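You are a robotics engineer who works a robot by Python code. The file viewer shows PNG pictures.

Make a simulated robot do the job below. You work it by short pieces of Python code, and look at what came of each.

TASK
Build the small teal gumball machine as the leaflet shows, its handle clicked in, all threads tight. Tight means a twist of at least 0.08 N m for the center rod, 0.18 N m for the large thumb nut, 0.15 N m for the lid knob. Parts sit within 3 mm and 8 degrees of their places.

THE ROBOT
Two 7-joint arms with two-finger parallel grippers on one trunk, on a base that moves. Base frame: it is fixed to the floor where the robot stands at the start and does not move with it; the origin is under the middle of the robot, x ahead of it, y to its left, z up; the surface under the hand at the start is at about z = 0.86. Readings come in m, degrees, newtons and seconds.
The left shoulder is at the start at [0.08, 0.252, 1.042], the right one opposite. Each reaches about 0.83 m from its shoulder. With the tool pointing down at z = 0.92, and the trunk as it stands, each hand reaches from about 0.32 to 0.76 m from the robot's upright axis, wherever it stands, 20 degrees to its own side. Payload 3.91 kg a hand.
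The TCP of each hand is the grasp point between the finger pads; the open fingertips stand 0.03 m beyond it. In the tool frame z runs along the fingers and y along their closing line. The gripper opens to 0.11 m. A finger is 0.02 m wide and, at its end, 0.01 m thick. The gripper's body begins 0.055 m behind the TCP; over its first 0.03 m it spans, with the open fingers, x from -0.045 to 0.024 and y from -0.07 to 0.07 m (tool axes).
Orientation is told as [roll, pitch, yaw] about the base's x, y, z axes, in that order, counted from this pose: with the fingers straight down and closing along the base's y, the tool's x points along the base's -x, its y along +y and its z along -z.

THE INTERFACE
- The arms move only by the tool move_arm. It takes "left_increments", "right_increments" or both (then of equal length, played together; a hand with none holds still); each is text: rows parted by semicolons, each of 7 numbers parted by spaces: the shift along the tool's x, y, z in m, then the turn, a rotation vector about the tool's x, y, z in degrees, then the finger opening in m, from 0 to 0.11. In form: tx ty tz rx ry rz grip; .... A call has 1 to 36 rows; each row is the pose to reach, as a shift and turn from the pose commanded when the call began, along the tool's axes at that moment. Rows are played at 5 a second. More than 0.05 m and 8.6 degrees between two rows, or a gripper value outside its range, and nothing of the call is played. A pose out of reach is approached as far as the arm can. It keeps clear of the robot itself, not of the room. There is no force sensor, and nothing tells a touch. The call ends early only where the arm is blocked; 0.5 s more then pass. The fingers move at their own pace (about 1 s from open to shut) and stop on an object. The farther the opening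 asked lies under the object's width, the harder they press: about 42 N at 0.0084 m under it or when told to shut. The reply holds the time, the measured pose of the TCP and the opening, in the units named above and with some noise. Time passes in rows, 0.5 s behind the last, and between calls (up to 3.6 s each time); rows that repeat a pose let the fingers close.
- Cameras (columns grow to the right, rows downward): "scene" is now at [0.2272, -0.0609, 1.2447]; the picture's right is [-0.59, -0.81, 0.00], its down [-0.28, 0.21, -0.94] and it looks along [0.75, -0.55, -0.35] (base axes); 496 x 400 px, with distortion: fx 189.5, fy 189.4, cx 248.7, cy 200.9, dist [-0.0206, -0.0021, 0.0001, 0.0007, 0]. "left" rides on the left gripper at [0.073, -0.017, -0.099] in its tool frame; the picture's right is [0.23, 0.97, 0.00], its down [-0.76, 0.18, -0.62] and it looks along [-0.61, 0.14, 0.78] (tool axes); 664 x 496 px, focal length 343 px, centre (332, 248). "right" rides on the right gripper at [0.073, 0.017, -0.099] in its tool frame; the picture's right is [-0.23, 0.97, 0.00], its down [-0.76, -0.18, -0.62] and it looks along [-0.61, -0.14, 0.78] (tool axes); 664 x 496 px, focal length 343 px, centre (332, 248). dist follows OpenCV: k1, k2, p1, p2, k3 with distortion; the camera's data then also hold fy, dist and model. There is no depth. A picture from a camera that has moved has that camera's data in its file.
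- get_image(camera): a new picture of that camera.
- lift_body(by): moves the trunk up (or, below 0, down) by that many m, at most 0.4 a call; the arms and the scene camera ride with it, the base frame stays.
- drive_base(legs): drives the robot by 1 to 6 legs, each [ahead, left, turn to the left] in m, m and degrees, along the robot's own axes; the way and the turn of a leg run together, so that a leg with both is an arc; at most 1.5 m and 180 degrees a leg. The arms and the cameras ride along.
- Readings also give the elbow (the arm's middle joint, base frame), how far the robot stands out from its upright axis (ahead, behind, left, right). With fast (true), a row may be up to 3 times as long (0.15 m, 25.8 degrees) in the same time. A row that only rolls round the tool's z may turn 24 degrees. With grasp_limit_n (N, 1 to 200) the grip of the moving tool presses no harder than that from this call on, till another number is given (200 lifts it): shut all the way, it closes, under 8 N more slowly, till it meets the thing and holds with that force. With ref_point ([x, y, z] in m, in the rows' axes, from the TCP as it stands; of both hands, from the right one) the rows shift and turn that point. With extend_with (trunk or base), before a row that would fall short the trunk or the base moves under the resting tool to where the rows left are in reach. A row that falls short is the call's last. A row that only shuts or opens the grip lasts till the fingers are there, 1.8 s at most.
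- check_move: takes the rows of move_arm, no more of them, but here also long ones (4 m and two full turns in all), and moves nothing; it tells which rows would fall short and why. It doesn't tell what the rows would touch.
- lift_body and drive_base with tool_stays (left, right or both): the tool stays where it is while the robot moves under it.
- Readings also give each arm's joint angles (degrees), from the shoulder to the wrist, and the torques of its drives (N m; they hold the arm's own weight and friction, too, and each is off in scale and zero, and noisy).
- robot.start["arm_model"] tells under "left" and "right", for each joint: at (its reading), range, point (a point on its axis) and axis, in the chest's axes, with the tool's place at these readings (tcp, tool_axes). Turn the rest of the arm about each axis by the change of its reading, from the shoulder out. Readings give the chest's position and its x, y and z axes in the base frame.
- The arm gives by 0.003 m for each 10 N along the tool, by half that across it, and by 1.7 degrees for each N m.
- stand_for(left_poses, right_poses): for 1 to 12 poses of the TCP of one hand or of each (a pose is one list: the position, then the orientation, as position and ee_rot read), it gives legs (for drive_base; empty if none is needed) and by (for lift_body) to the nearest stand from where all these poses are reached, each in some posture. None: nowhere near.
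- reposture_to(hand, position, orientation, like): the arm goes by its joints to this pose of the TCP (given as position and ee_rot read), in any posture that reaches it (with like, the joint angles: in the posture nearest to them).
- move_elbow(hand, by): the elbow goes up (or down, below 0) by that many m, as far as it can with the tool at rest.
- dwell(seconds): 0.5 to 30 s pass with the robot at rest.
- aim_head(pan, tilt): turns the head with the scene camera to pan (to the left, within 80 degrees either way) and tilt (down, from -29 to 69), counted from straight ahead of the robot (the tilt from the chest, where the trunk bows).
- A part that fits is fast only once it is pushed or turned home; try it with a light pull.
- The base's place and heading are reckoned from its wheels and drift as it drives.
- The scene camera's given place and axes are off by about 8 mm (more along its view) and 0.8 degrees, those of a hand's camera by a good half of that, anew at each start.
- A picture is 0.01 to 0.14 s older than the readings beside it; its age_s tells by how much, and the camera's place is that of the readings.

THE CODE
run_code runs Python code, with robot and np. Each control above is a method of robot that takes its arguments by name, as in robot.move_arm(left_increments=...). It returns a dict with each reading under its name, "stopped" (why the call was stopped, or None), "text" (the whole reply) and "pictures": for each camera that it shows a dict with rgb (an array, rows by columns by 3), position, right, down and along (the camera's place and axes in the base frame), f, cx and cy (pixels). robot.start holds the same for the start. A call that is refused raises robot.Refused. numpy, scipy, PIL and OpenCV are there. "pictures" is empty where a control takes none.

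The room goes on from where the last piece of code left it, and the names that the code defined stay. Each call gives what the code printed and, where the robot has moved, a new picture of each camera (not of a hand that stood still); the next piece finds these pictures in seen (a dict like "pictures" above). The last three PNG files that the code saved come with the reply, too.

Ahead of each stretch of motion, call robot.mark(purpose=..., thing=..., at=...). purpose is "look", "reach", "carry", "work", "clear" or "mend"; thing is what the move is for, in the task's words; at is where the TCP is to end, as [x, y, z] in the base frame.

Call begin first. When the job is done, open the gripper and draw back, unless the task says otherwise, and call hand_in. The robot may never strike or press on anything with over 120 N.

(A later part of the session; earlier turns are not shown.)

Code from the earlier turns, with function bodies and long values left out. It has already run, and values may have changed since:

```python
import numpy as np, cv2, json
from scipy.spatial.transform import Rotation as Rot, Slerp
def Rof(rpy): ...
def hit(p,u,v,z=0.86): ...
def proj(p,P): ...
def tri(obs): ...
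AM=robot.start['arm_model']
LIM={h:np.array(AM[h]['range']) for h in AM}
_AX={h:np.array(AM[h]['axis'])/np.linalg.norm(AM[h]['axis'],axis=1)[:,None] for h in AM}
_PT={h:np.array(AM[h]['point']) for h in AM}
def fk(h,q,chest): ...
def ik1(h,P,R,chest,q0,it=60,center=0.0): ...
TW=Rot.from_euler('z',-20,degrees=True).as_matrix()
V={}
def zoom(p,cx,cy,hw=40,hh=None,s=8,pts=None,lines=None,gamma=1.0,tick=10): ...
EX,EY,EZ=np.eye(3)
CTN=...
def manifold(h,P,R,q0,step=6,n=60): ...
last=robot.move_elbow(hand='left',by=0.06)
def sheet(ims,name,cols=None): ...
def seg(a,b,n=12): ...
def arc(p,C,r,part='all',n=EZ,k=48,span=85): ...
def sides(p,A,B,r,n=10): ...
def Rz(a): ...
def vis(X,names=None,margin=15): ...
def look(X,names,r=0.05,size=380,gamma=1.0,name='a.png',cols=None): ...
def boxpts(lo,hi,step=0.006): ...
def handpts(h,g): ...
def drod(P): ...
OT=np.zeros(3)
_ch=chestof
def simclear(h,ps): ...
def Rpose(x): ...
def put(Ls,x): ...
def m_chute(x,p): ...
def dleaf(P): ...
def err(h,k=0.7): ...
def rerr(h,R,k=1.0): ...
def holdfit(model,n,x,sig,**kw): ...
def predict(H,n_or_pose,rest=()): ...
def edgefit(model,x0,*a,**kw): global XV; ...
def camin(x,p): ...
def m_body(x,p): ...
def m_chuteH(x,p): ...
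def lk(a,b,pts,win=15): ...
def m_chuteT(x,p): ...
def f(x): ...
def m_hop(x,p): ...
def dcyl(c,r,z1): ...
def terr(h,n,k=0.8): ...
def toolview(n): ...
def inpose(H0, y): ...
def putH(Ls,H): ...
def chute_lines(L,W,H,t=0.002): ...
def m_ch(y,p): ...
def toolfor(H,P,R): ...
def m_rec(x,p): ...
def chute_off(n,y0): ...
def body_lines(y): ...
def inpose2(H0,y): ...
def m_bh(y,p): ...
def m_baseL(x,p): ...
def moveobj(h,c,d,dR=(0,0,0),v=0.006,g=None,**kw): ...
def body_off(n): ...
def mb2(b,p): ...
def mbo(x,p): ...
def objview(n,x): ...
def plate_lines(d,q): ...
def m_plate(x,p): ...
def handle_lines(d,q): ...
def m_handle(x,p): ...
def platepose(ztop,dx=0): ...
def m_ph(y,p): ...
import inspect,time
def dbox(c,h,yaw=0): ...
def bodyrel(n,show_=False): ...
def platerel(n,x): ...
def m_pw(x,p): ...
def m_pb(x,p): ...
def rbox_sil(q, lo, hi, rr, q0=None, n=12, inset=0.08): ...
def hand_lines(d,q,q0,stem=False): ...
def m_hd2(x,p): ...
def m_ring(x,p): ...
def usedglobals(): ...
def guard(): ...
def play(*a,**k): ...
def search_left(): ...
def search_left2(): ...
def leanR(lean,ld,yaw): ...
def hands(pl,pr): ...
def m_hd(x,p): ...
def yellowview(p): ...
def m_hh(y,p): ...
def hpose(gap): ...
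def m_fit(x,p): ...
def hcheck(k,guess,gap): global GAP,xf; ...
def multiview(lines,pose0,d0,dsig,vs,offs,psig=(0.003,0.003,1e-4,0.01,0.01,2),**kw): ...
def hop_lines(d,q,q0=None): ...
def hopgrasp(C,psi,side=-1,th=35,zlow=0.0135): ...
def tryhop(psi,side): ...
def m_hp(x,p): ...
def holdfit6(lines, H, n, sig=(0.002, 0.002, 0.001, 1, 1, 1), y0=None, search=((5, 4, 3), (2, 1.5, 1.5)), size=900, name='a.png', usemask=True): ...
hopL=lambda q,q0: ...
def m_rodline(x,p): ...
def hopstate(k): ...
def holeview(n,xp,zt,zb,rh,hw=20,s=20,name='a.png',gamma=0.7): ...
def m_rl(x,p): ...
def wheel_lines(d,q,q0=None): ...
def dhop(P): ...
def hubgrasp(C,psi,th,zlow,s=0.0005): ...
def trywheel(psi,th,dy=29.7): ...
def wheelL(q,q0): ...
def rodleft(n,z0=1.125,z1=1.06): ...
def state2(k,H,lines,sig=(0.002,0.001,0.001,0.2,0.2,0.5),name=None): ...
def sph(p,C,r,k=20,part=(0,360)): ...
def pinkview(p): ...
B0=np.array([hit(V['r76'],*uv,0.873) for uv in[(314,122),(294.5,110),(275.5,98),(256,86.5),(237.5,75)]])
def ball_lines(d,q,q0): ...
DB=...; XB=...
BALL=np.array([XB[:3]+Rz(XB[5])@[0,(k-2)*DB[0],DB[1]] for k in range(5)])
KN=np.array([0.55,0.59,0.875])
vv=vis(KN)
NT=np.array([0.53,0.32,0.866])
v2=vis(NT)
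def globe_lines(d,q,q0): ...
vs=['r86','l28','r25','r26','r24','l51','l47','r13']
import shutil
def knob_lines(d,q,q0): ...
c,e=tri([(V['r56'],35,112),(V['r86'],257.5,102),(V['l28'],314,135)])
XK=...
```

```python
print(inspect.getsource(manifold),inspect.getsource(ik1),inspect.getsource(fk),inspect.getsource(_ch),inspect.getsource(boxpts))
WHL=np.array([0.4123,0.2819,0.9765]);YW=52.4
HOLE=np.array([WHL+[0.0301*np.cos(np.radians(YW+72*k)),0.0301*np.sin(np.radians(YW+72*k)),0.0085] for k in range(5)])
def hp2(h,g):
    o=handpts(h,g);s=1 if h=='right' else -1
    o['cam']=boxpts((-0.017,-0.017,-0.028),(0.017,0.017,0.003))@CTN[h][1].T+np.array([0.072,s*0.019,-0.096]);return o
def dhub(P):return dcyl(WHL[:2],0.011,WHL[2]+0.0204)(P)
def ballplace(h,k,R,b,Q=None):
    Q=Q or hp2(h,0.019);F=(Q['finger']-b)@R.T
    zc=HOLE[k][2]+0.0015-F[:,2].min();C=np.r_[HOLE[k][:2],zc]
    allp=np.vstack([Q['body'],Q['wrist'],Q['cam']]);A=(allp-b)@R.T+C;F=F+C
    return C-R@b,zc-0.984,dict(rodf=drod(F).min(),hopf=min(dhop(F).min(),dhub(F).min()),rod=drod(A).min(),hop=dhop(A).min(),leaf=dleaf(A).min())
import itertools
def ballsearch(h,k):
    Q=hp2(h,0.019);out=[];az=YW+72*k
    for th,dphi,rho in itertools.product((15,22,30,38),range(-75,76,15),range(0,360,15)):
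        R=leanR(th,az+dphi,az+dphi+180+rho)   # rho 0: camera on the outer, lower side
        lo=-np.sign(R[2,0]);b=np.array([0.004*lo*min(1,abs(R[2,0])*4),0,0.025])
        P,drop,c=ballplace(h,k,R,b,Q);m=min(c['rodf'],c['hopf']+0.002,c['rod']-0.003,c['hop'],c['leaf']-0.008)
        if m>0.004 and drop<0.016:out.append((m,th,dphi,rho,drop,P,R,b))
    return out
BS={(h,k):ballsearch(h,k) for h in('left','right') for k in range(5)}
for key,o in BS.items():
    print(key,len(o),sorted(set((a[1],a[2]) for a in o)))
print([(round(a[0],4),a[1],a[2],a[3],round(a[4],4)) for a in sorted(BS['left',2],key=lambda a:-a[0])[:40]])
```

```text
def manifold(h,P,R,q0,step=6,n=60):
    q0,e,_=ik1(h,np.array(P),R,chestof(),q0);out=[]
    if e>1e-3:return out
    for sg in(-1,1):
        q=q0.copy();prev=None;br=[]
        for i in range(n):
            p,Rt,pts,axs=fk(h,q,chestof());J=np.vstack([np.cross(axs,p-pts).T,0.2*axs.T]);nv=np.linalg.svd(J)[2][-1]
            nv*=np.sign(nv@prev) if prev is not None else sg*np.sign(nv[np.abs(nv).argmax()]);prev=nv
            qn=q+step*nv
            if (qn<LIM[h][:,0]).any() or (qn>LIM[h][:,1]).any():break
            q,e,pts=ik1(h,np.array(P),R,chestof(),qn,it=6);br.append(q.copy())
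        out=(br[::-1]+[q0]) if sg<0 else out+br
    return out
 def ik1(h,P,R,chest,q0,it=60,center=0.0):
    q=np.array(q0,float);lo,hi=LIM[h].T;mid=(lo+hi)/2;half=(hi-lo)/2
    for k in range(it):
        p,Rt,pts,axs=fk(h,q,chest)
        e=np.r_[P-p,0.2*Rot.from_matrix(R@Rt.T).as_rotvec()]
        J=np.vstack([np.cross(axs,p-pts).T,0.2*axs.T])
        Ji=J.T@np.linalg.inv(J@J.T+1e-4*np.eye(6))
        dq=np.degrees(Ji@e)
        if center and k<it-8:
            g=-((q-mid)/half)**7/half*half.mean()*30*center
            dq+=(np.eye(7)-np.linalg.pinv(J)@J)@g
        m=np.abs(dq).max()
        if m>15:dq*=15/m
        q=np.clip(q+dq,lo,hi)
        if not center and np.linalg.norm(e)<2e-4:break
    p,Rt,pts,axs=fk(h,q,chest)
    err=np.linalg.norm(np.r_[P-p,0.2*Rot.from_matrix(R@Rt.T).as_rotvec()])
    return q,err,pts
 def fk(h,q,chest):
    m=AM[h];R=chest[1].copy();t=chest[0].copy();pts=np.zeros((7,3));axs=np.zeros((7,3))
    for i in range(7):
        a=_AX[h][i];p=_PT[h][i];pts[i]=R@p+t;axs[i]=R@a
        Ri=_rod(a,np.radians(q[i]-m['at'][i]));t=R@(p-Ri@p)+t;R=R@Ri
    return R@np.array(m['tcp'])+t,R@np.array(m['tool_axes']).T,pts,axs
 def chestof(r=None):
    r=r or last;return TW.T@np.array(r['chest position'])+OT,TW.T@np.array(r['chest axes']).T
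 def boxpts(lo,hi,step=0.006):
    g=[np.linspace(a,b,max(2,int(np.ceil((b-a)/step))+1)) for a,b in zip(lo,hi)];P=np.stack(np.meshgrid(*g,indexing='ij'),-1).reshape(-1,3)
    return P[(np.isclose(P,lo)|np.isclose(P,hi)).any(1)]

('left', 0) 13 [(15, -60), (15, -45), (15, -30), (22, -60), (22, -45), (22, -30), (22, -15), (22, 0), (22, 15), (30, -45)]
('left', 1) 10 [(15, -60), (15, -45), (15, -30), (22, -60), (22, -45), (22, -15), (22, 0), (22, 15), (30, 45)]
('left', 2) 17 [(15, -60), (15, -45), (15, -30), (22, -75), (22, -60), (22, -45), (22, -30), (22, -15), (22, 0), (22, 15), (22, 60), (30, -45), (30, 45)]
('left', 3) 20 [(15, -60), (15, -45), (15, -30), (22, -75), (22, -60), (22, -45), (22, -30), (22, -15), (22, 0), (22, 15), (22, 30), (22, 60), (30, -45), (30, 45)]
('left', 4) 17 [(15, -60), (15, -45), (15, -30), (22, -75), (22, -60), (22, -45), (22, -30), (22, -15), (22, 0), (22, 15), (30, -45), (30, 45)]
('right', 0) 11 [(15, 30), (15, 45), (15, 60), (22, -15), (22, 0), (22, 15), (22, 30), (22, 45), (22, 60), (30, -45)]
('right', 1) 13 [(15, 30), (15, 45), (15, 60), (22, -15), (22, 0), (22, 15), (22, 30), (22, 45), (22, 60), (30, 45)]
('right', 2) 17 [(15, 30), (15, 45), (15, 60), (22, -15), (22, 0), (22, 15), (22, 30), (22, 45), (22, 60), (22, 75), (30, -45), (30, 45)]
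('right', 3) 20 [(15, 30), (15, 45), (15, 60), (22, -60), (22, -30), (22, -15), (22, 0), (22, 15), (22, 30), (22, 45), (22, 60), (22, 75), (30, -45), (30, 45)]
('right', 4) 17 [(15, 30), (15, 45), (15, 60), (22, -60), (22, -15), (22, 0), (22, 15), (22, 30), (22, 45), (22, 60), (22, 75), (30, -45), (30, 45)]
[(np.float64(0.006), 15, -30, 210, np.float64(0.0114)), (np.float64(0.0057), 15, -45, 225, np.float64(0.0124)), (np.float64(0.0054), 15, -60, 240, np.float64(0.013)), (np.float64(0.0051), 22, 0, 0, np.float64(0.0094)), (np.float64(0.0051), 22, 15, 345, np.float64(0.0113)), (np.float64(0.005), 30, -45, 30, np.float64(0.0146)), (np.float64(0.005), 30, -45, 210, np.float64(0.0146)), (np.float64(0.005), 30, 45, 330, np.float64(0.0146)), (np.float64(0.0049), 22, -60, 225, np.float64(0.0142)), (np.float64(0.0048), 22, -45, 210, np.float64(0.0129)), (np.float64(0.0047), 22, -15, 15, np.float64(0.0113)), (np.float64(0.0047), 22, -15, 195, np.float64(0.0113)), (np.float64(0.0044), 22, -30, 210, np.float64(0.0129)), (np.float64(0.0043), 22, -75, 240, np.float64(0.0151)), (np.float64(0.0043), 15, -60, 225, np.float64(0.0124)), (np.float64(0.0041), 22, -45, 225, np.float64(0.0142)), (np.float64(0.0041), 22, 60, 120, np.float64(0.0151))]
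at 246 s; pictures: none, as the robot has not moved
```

```python
def bfk(h,Q,cp,cR):
    m=AM[h];N=len(Q);R=np.broadcast_to(cR,(N,3,3)).copy();t=np.broadcast_to(cp,(N,3)).copy();pts=np.zeros((N,7,3));axs=np.zeros((N,7,3))
    for i in range(7):
        a=_AX[h][i];p=_PT[h][i];pts[:,i]=R@p+t;axs[:,i]=R@a;K=np.array([[0,-a[2],a[1]],[a[2],0,-a[0]],[-a[1],a[0],0]]);an=np.radians(Q[:,i]-m['at'][i])[:,None,None]
        Ri=np.eye(3)+np.sin(an)*K+(1-np.cos(an))*(K@K);t=np.einsum('nij,nj->ni',R,p-Ri@p)+t;R=R@Ri
    return R@np.array(m['tcp'])+t,R@np.array(m['tool_axes']).T,pts,axs
def bik(h,P,R,cp,cR,Q0,it=30,mm=6):
    Q=np.array(Q0,float).copy();lo,hi=LIM[h].T
    for k in range(it+1):
        p,Rt,pts,axs=bfk(h,Q,cp,cR);e=np.c_[P-p,0.2*Rot.from_matrix(R@Rt.transpose(0,2,1)).as_rotvec()]
        if k==it:break
        J=np.concatenate([np.cross(axs,p[:,None]-pts),0.2*axs],2).transpose(0,2,1)
        for rep in range(2):
            dq=np.degrees(np.einsum('nji,nj->ni',J,np.linalg.solve(J@J.transpose(0,2,1)+1e-4*np.eye(6),e[...,None])[...,0]))
            if rep==0:J=J*(~(((Q<=lo+mm+0.01)&(dq<0))|((Q>=hi-mm-0.01)&(dq>0))))[:,None,:]
        dq*=np.minimum(1,20/np.maximum(np.abs(dq).max(1),1e-9))[:,None];Q=np.clip(Q+dq,lo+mm,hi-mm)
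    return Q,np.linalg.norm(e,axis=1),pts,Rt
def bclear(pts,Rt,extra=()):
    N=len(pts);un=lambda v:v/np.linalg.norm(v,axis=1)[:,None];a=un(pts[:,4]-pts[:,5]);b=un(pts[:,2]-pts[:,1])
    du=np.linspace(0,0.29,11);df=np.array([0.25,0.225,0.2,0.175,0.15,0.13,0.11,0.09,0.07,0.045,0.02,0.0]);rf=np.array([0.052,0.055,0.06,0.064,0.066,0.067,0.068,0.066,0.052,0.042,0.044,0.048])
    S=np.concatenate([pts[:,1,None]+du[:,None]*b[:,None],pts[:,3,None],pts[:,5,None]+df[:,None]*a[:,None],pts[:,5,None]+np.linspace(0.005,0.06,4)[:,None]*Rt[:,None,:,2]],1);rad=np.r_[np.full(11,0.066),0.06,rf,np.full(4,0.047)]
    F=S.reshape(-1,3);d=np.minimum(dleaf(F),drod(F))
    for fn in extra:d=np.minimum(d,fn(F))
    d=np.minimum(d,0.77-F[:,0])
    return (d.reshape(N,-1)-rad).min(1)
CH0=_ch();print(CH0)
def chestat(u0,w0,hd):return Rz(hd)@(CH0[0]-[0.0374,0.2428,0])+[u0,w0,0],Rz(hd)@CH0[1]
print('base now',TW.T@np.r_[last['robot x, y, heading'][:2],0]+OT)
def seeds(h):
    s=1 if h=='left' else -1
    return np.array([[a,b,c,85,e*s,-60*s,j] for a,b,c,e in([85,25,-75,70],[110,20,-100,95],[130,15,-125,120]) for j in(-100,0,100)],float)
def reach(h,poses,stands,extra=()):
    S=seeds(h);n,ns,k=len(poses),len(stands),len(S);ch=[chestat(*s) for s in stands]
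    P=np.array([p[0] for p in poses]);R=np.array([p[1] for p in poses]);I,Jx,Kx=[a.ravel() for a in np.meshgrid(range(ns),range(n),range(k),indexing='ij')]
    Q,e,pts,Rt=bik(h,P[Jx],R[Jx],np.array([c[0] for c in ch])[I],np.array([c[1] for c in ch])[I],S[Kx])
    c=np.where(e<1.5e-3,bclear(pts,Rt,extra),-1).reshape(ns,n,k);b=c.argmax(2)
    return c.max(2),np.take_along_axis(Q.reshape(ns,n,k,7),b[...,None,None],2)[:,:,0]
t0=time.time()
STN=[(u,w,hd) for u in(0.07,0.14) for w in(0.3,0.42,0.54) for hd in(-25,0,25)]
for h in('left','right'):
    T=[]
    for k in range(5):
        c,Q=reach(h,[(a[5],a[6]) for a in BS[h,k]],STN);T.append((c>0.02).sum(1))
    print(h);print(np.c_[np.array(STN),np.array(T).T])
print(time.time()-t0)
```

```text
(array([0.008 , 0.2374, 1.2545]), array([[ 0.9855, -0.0007,  0.1698],
       [ 0.0007,  1.    ,  0.0001],
       [-0.1698,  0.    ,  0.9855]]))
base now [0.0156 0.2355 0.    ]
left
[[  0.07   0.3  -25.    10.     2.     6.    13.    12.  ]
 [  0.07   0.3    0.    10.     7.    12.     9.    10.  ]
 [  0.07   0.3   25.     5.     7.    10.     0.     0.  ]
 [  0.07   0.42 -25.    10.     7.    12.     8.    12.  ]
 [  0.07   0.42   0.    10.     7.     9.     0.     1.  ]
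 [  0.07   0.42  25.     0.     4.     0.     0.     0.  ]
 [  0.07   0.54 -25.    10.     7.    10.     0.     3.  ]
 [  0.07   0.54   0.     1.     5.     0.     0.     0.  ]
 [  0.07   0.54  25.     0.     0.     0.     0.     0.  ]
 [  0.14   0.3  -25.     9.     0.     3.    15.    12.  ]
 [  0.14   0.3    0.    10.     6.    10.    10.    12.  ]
 [  0.14   0.3   25.    10.     7.    10.     0.     1.  ]
 [  0.14   0.42 -25.    10.     7.    12.    12.    12.  ]
 [  0.14   0.42   0.    10.     7.     8.     0.     3.  ]
 [  0.14   0.42  25.     1.     4.     0.     0.     0.  ]
 [  0.14   0.54 -25.    10.     7.     8.     0.     5.  ]
 [  0.14   0.54   0.     2.     5.     0.     0.     0.  ]
 [  0.14   0.54  25.     0.     0.     0.     0.     0.  ]]
right
[[  0.07   0.3  -25.     0.     8.    12.    15.     4.  ]
 [  0.07   0.3    0.     5.     9.    12.    15.    12.  ]
 [  0.07   0.3   25.     8.     6.     1.     9.    12.  ]
 [  0.07   0.42 -25.     1.    10.    12.    15.     7.  ]
 [  0.07   0.42   0.     8.    10.     5.    14.    12.  ]
 [  0.07   0.42  25.     8.     1.     0.     7.    12.  ]
 [  0.07   0.54 -25.     1.    10.    12.    15.     6.  ]
 [  0.07   0.54   0.     8.     4.     6.    15.    12.  ]
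 [  0.07   0.54  25.     3.     0.     0.    10.    12.  ]
 [  0.14   0.3  -25.     0.     6.    12.    15.     9.  ]
 [  0.14   0.3    0.     8.     5.     4.    12.    12.  ]
 [  0.14   0.3   25.     8.     5.     0.     2.    10.  ]
 [  0.14   0.42 -25.     6.    10.    12.    15.    12.  ]
 [  0.14   0.42   0.     8.     3.     0.    11.    12.  ]
 [  0.14   0.42  25.     5.     0.     0.     0.     9.  ]
 [  0.14   0.54 -25.     6.     8.    10.    15.    12.  ]
 [  0.14   0.54   0.     8.     0.     0.    11.    12.  ]
 [  0.14   0.54  25.     1.     0.     0.     0.     5.  ]]
21.06882619857788
at 246 s; pictures: none, as the robot has not moved
```

```python
BASE0=TW.T@np.r_[last['robot x, y, heading'][:2],0]+OT
def chestat(u0,w0,hd):return Rz(hd)@(CH0[0]-BASE0)+[u0,w0,0],Rz(hd)@CH0[1]
p=V['r86'];SC=np.array([hit(p,*uv,0.885) for uv in[(417,46),(509,84),(452,172),(363,126)]]);print('scrap',SC.round(3))
def dglobe(P):return np.linalg.norm(P-[0.66,0.5285,0.9147],axis=1)-0.072
dscrap=dbox((*SC.mean(0)[:2],0.872),(0.075,0.075,0.016),-2)
dmach=dbox((0.4123,0.2815,0.935),(0.0595,0.0595,0.076),-1.7)
def pickposes(h,C,b,g,ths=(0,12)):
    Q=np.vstack(list(hp2(h,g).values()));o=[]
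    for th in(0,12,-12):
        for yaw in range(0,360,30):
            R=Rof((0,th,yaw));P=C-R@b;A=Q@R.T+P;c=min(dleaf(A).min(),dglobe(A).min(),dscrap(A).min(),dmach(A).min(),drod(A).min())
            if c>0.012:o.append((P,R,th,yaw))
    return o
STN=[(u,w,hd) for u in(0.09,0.14) for w in(0.3,0.4,0.5,0.6) for hd in(-25,0,25)]
for h in('left','right'):
    T=[]
    for C,b,g in[(BALL[0],[0,0,0.025],0.024),(BALL[2],[0,0,0.025],0.024),(BALL[4],[0,0,0.025],0.024),(XK[:3]+[0,0,0.02],[0,0,0.02],0.04)]:
        o=pickposes(h,C,np.array(b),g);c,Q=reach(h,o,STN);T+=[(c>0.02).sum(1),(c.max(1)*1e3).round()]
    print(h);print(np.c_[np.array(STN),np.array(T).T])
```

```text
scrap [[0.729 0.403 0.885]
 [0.728 0.267 0.885]
 [0.587 0.269 0.885]
 [0.59  0.405 0.885]]
left
[[    0.09     0.3    -25.       4.      51.       9.      44.       0.      12.       0.      -1.  ]
 [    0.09     0.3      0.       0.      11.       0.      16.       0.      -9.       0.     -40.  ]
 [    0.09     0.3     25.       0.     -47.       0.     -36.       0.     -38.       0.     -48.  ]
 [    0.09     0.4    -25.       4.      51.      18.      52.       1.      22.       0.     -10.  ]
 [    0.09     0.4      0.       0.       5.       0.      15.       0.      -6.       0.     -26.  ]
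 [    0.09     0.4     25.       0.   -1000.       0.     -59.       0.     -50.       0.     -42.  ]
 [    0.09     0.5    -25.       4.      44.       9.      49.       9.      22.       0.      13.  ]
 [    0.09     0.5      0.       0.     -16.       0.       2.       0.      -9.       0.     -16.  ]
 [    0.09     0.5     25.       0.   -1000.       0.   -1000.       0.   -1000.       0.     -45.  ]
 [    0.09     0.6    -25.       2.      24.       7.      38.       0.      18.       0.      20.  ]
 [    0.09     0.6      0.       0.   -1000.       0.     -46.       0.     -28.       0.     -16.  ]
 [    0.09     0.6     25.       0.   -1000.       0.   -1000.       0.   -1000.       0.   -1000.  ]
 [    0.14     0.3    -25.       5.      65.      20.      59.       1.      25.       0.     -15.  ]
 [    0.14     0.3      0.       2.      32.       6.      33.       0.       4.       0.     -34.  ]
 [    0.14     0.3     25.       0.     -18.       0.      -8.       0.     -23.       0.     -38.  ]
 [    0.14     0.4    -25.       5.      66.      22.      67.      10.      36.       0.       2.  ]
 [    0.14     0.4      0.       2.      29.       7.      34.       0.       8.       0.      -8.  ]
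 [    0.14     0.4     25.       0.     -58.       0.     -27.       0.     -25.       0.     -29.  ]
 [    0.14     0.5    -25.       5.      59.      22.      65.      10.      36.       1.      27.  ]
 [    0.14     0.5      0.       0.      14.       3.      25.       0.       5.       0.       1.  ]
 [    0.14     0.5     25.       0.   -1000.       0.   -1000.       0.   -1000.       0.     -34.  ]
 [    0.14     0.6    -25.       5.      46.      21.      56.       9.      32.       3.      34.  ]
 [    0.14     0.6      0.       0.   -1000.       0.      -4.       0.      -4.       0.       3.  ]
 [    0.14     0.6     25.       0.   -1000.       0.   -1000.       0.   -1000.       0.     -60.  ]]
right
[[    0.09     0.3    -25.       0.   -1000.       0.   -1000.       0.   -1000.       0.   -1000.  ]
 [    0.09     0.3      0.       5.      50.       4.      27.       0.      -3.       0.   -1000.  ]
 [    0.09     0.3     25.       6.      88.      20.      80.       9.      41.       0.     -25.  ]
 [    0.09     0.4    -25.       0.     -28.       0.     -42.       0.   -1000.       0.   -1000.  ]
 [    0.09     0.4      0.       6.      48.      11.      33.       0.      19.       0.   -1000.  ]
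 [    0.09     0.4     25.       6.      85.      21.      80.       9.      41.       0.       9.  ]
 [    0.09     0.5    -25.       0.     -21.       0.     -26.       0.     -37.       0.   -1000.  ]
 [    0.09     0.5      0.       5.      37.      12.      33.       0.      16.       0.     -25.  ]
 [    0.09     0.5     25.       6.      74.      20.      78.       9.      41.       0.      19.  ]
 [    0.09     0.6    -25.       0.     -26.       0.     -11.       0.     -19.       0.     -65.  ]
 [    0.09     0.6      0.       0.      20.       7.      28.       0.      10.       0.     -16.  ]
 [    0.09     0.6     25.       5.      45.      18.      59.       1.      32.       0.      20.  ]
 [    0.14     0.3    -25.       0.   -1000.       0.   -1000.       0.   -1000.       0.   -1000.  ]
 [    0.14     0.3      0.       6.      70.      19.      56.       1.      31.       0.   -1000.  ]
 [    0.14     0.3     25.       7.     101.      23.      80.      10.      41.       0.       1.  ]
 [    0.14     0.4    -25.       1.      21.       0.      -2.       0.   -1000.       0.   -1000.  ]
 [    0.14     0.4      0.       6.      67.      20.      62.       1.      40.       0.   -1000.  ]
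 [    0.14     0.4     25.       7.      97.      23.      80.      10.      41.       1.      21.  ]
 [    0.14     0.5    -25.       0.       7.       0.       0.       0.      -4.       0.   -1000.  ]
 [    0.14     0.5      0.       6.      59.      21.      62.       1.      34.       0.      -2.  ]
 [    0.14     0.5     25.       7.      74.      23.      65.      10.      41.       2.      22.  ]
 [    0.14     0.6    -25.       0.     -10.       0.       6.       0.      -6.       0.     -46.  ]
 [    0.14     0.6      0.       5.      42.      15.      53.       1.      23.       0.       2.  ]
 [    0.14     0.6     25.       6.      54.      20.      50.       9.      41.       2.      24.  ]]
at 246 s; pictures: none, as the robot has not moved
```

```python
def up(n,s=2,gamma=0.6):
    p=V[n];im=zoom(p,332,200,332,200,s,gamma=gamma,tick=50,lines=[proj(p,seg((u,-0.2,z),(u,0.7,z),60)) for u,z in[(0.257,0.86)]]);return im
for n in('r52','r54','r55','r61','r64'):print(n,V[n]['position'].round(3))
sheet([zoom(V[n],300,220,150,120,3,gamma=0.6,tick=20) for n in('r52','r54','r55','r61','r62','r64')],'a.png',2)
print(vis([0.1,0.237,0.86]))
```

```text
r52 [0.512 0.108 0.962]
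r54 [0.47  0.108 0.916]
r55 [0.458 0.113 1.006]
r61 [0.456 0.039 0.97 ]
r64 [0.423 0.073 1.019]
[(np.float64(0.4), 'r53', 81), (np.float64(0.4), 'r54', 81), (np.float64(0.41), 'r55', 68), (np.float64(0.44), 'r52', 76), (np.float64(0.53), 'r12', 43), (np.float64(0.53), 'r20', 45), (np.float64(0.54), 'l52', 35), (np.float64(0.54), 'l56', 35), (np.float64(0.54), 'l57', 35), (np.float64(0.54), 'l58', 35), (np.float64(0.54), 'l59', 35), (np.float64(0.54), 'l60', 35), (np.float64(0.69), 'l27', 51), (np.float64(0.72), 'l33', 49), (np.float64(0.88), 'l29', 75), (np.float64(0.93), 'l28', 62), (np.float64(0.97), 'l32', 60)]
at 246 s; pictures: none, as the robot has not moved
```

```python
sheet([zoom(V[n],300,220,150,120,3,gamma=0.6,tick=20) for n in('r52','r54','r55','r61','r62','r64')],'c.png',2)
look([0.08,0.237,0.8],['r12','r20','l52','l27','l33','l28'],r=0.3,size=600,name='b.png',cols=3,gamma=0.6);
```

```text
at 246 s; pictures: b.png
```

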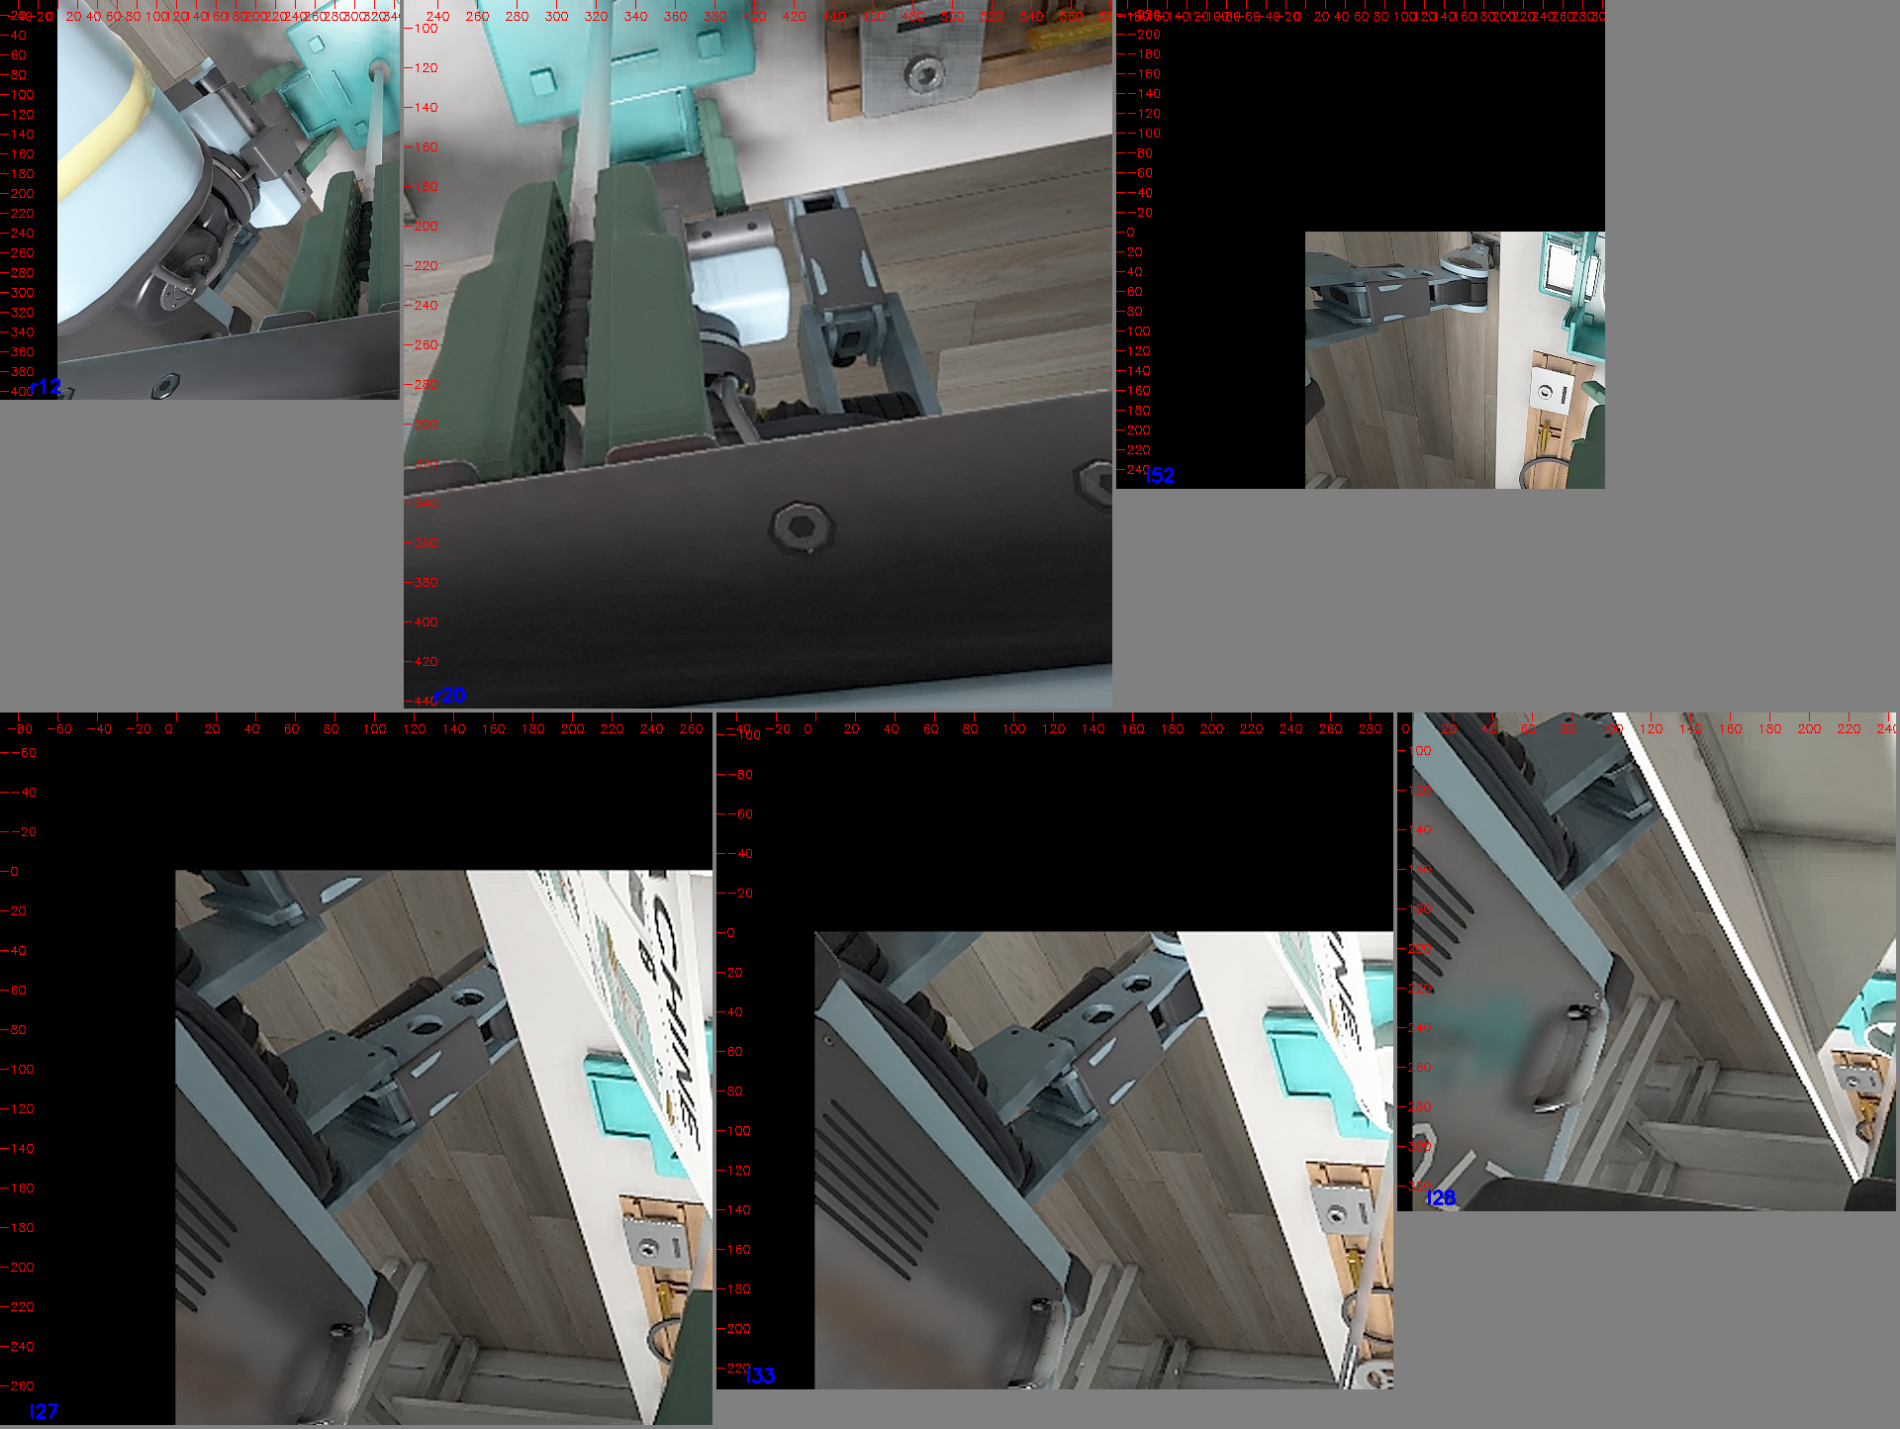

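```python
def guides(n):
    p=V[n];return [proj(p,seg(BASE0+[x,-0.16,0.86],BASE0+[x,0.16,0.86],20)) for x in(0.0,0.05,0.1,0.15)]
sheet([zoom(V[n],300,220,150,120,3,gamma=0.6,tick=20,lines=guides(n)) for n in('r52','r55','r61','r64')],'a.png',2)
```

```text
at 246 s; pictures: a.png
```

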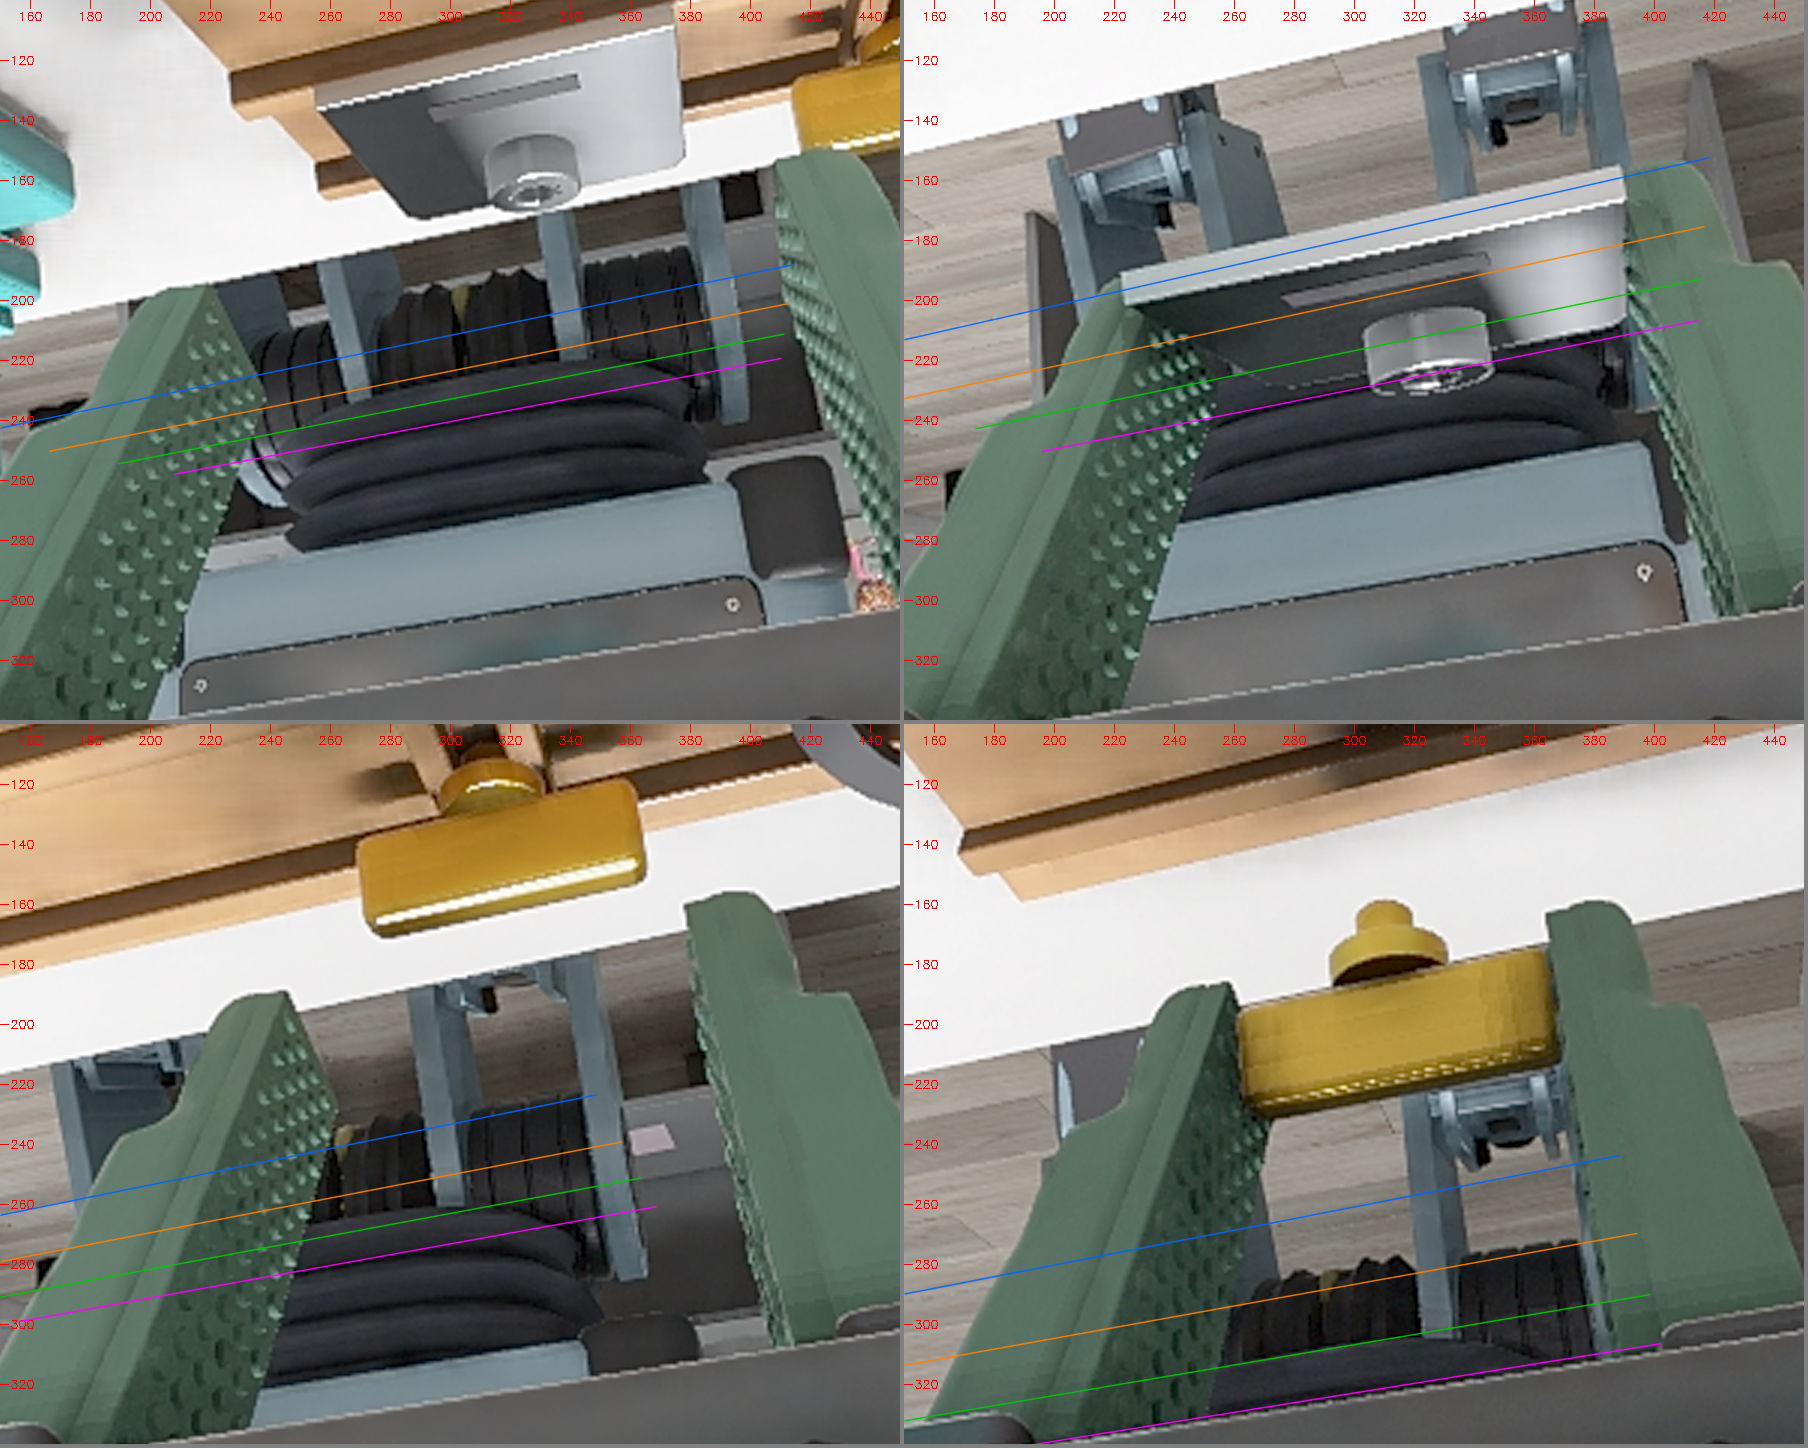

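```python
for nm,o in dict(screw=[('r52',394,301),('r55',397,290)],corner=[('r52',393,260),('r55',399,248),('r61',344,305)],knee=[('r55',348,146),('r61',313,194),('r64',343,246)],hiptop=[('r52',399,239),('r55',400,235),('r61',365,284)],hipbot=[('r52',345,188),('r61',305,228),('r64',335,279)],kneefront=[('r55',332,124),('r55',332,124),('r20',423,241)]).items():
    X,e=tri([(V[n],u,v) for n,u,v in o]);print(nm,(X-BASE0).round(3),np.round(e,1).tolist())
print([(k,str(v)[:200]) for k,v in robot.start.items() if k not in('pictures','arm_model','text')])
```

```text
screw [ 0.061 -0.118  0.97 ] [[0.2, -0.0], [-0.2, 0.0]]
corner [ 0.043 -0.127  0.919] [[1.3, 0.5], [-2.1, -1.0], [0.7, 0.5]]
knee [-0.064 -0.082  0.715] [[0.5, 0.2], [0.4, -0.2], [-0.9, -0.0]]
hiptop [-0.097 -0.14   0.87 ] [[-1.1, 0.4], [1.6, 0.3], [-0.4, -0.8]]
hipbot [-0.049 -0.068  0.778] [[-0.8, 0.8], [1.5, 0.3], [-0.7, -1.2]]
kneefront [ 0.029 -0.064  0.722] [[-6.6, -2.8], [-6.6, -2.8], [9.9, 4.1]]
[('stopped', 'None'), ('time_s', '0.0'), ('left_position', '[0.3411, 0.1331, 1.1363]'), ('left_ee_rot', '[0.0, 0.1, 0.0]'), ('left_grip_width', '0.1101'), ('left_joint angles', '[148.2, 31.6, -62.6, 113.0, 128.8, -115.2, 95.8]'), ('left_joint torques', '[12.87, -0.05, 5.78, -3.08, 0.06, -0.02, -0.01]'), ('left_elbow', '[0.346, 0.4041, 1.1787]'), ('right_position', '[0.3872, -0.1938, 1.1312]'), ('right_ee_rot', '[0.0, 0.0, 0.0]'), ('right_grip_width', '0.11'), ('right_joint angles', '[151.2, 42.2, -71.7, 109.7, -55.0, 115.2, -100.9]'), ('right_joint torques', '[18.79, -2.5, 5.74, -1.07, 0.02, 0.01, -0.02]'), ('right_elbow', '[0.3081, -0.4539, 1.1739]'), ('trunk travel left (down, up)', '[-0.303, 0.211]'), ('robot x, y, heading', '[0.0011, 0.002, -0.1]'), ('stands out', '[0.432, 0.315, 0.477, 0.527]'), ('chest position',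 '[0.0644, -0.0003, 1.0528]'), ('chest axes', '[[0.8343, 0.0, -0.5513], [0.0, 1.0, 0.0], [0.5513, 0.0, 0.8343]]'), ('head pan, tilt', '[-36.3, 20.7]')]
at 246 s; pictures: none, as the robot has not moved
```

```python
def brush_lines(d,q,q0):
    Ro,Ri,t,rh,h,rb,sw=d;P={'position':q};c=lambda z:np.array([0,0,z])
    o=[arc(P,c(t),Ro,'far',span=88,k=60),arc(P,c(0),Ro,'near',span=75,k=60),arc(P,c(t),Ri,'near',span=80,k=60),arc(P,c(0),Ri,'far',span=70,k=60),arc(P,c(h),rh,'far',span=85,k=24)]
    if np.hypot(q0[0],q0[1])>0.4*q0[2]:o+=sides(P,c(0.005),c(h-0.001),rh,5)
    for k in range(3):
        R=Rz(120*k);ql=R.T@q0
        for s in(-1,1):z=0 if ql[1]*s>sw else t;o+=[seg((0.016,s*sw,z),(0.038,s*sw,z),8)@R.T]
    return o
p=V['r82'];c=hit(p,94,240,0.861);E=np.array([hit(p,*uv,0.861) for uv in[(93,183),(143,264),(46,279)]]);c=E.mean(0);an=np.degrees(np.arctan2(*(E-c)[:,1::-1].T))%120;print(c,np.linalg.norm(E-c,axis=1),an)
XBr,DBr,of_=multiview(brush_lines,[c[0],c[1],0.86,0,0,an.mean()],[0.0455,0.041,0.0015,0.009,0.015,0.0047,0.0025],[0.002,0.002,0.001,0.001,0.003,1e-4,0.001],['r82','r83','r28','l48','r86','r75'],[0.001]*6,search=(4,3,2,1.5),size=600)
TRc=np.array([0.335,-0.17,0.878]);v1=vis(TRc);LDc=np.array([0.655,-0.205,0.87]);v2=vis(LDc);print([(float(a),b,c) for a,b,c in v1][:10],[(float(a),b,c) for a,b,c in v2][:10])
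sheet(look(TRc,[b for a,b,c in v1[:4]],r=0.065,size=460,name=None)+look(LDc,['r71','r34','r28','pr'],r=0.065,size=460,name=None),'b.png',4)
```

```text
[0.6622 0.1014 0.861 ] [0.0397 0.0405 0.039 ] [12.2582 10.3845 10.3938]
pose [ 0.6614  0.1025  0.86   -0.0001  0.0004 12.0322] dims [0.046  0.041  0.0019 0.009  0.0149 0.0047 0.003 ] 
offs mm [[-0.0, -1.1, -0.2], [-1.1, -0.6, -0.5], [0.5, 0.2, -0.5], [0.4, 0.5, -0.1], [0.1, 0.6, 0.1], [0.0, 0.5, 0.1]]
[(0.36, 'r27', 42), (0.36, 'r33', 40), (0.81, 'l71', 57), (0.81, 'l75', 57), (0.81, 'l76', 57), (0.81, 'l77', 57), (0.81, 'l78', 57), (0.81, 'l79', 57), (0.81, 'l80', 57), (0.81, 'l82', 57)] [(0.24, 'r71', 31), (0.24, 'r85', 31), (0.25, 'r74', 31), (0.27, 'r22', 79), (0.33, 'r21', 71), (0.34, 'r27', 37), (0.37, 'r33', 39), (0.54, 'r3', 48), (0.54, 'r4', 48), (0.54, 'r5', 48)]
at 246 s; pictures: a.png, b.png
```

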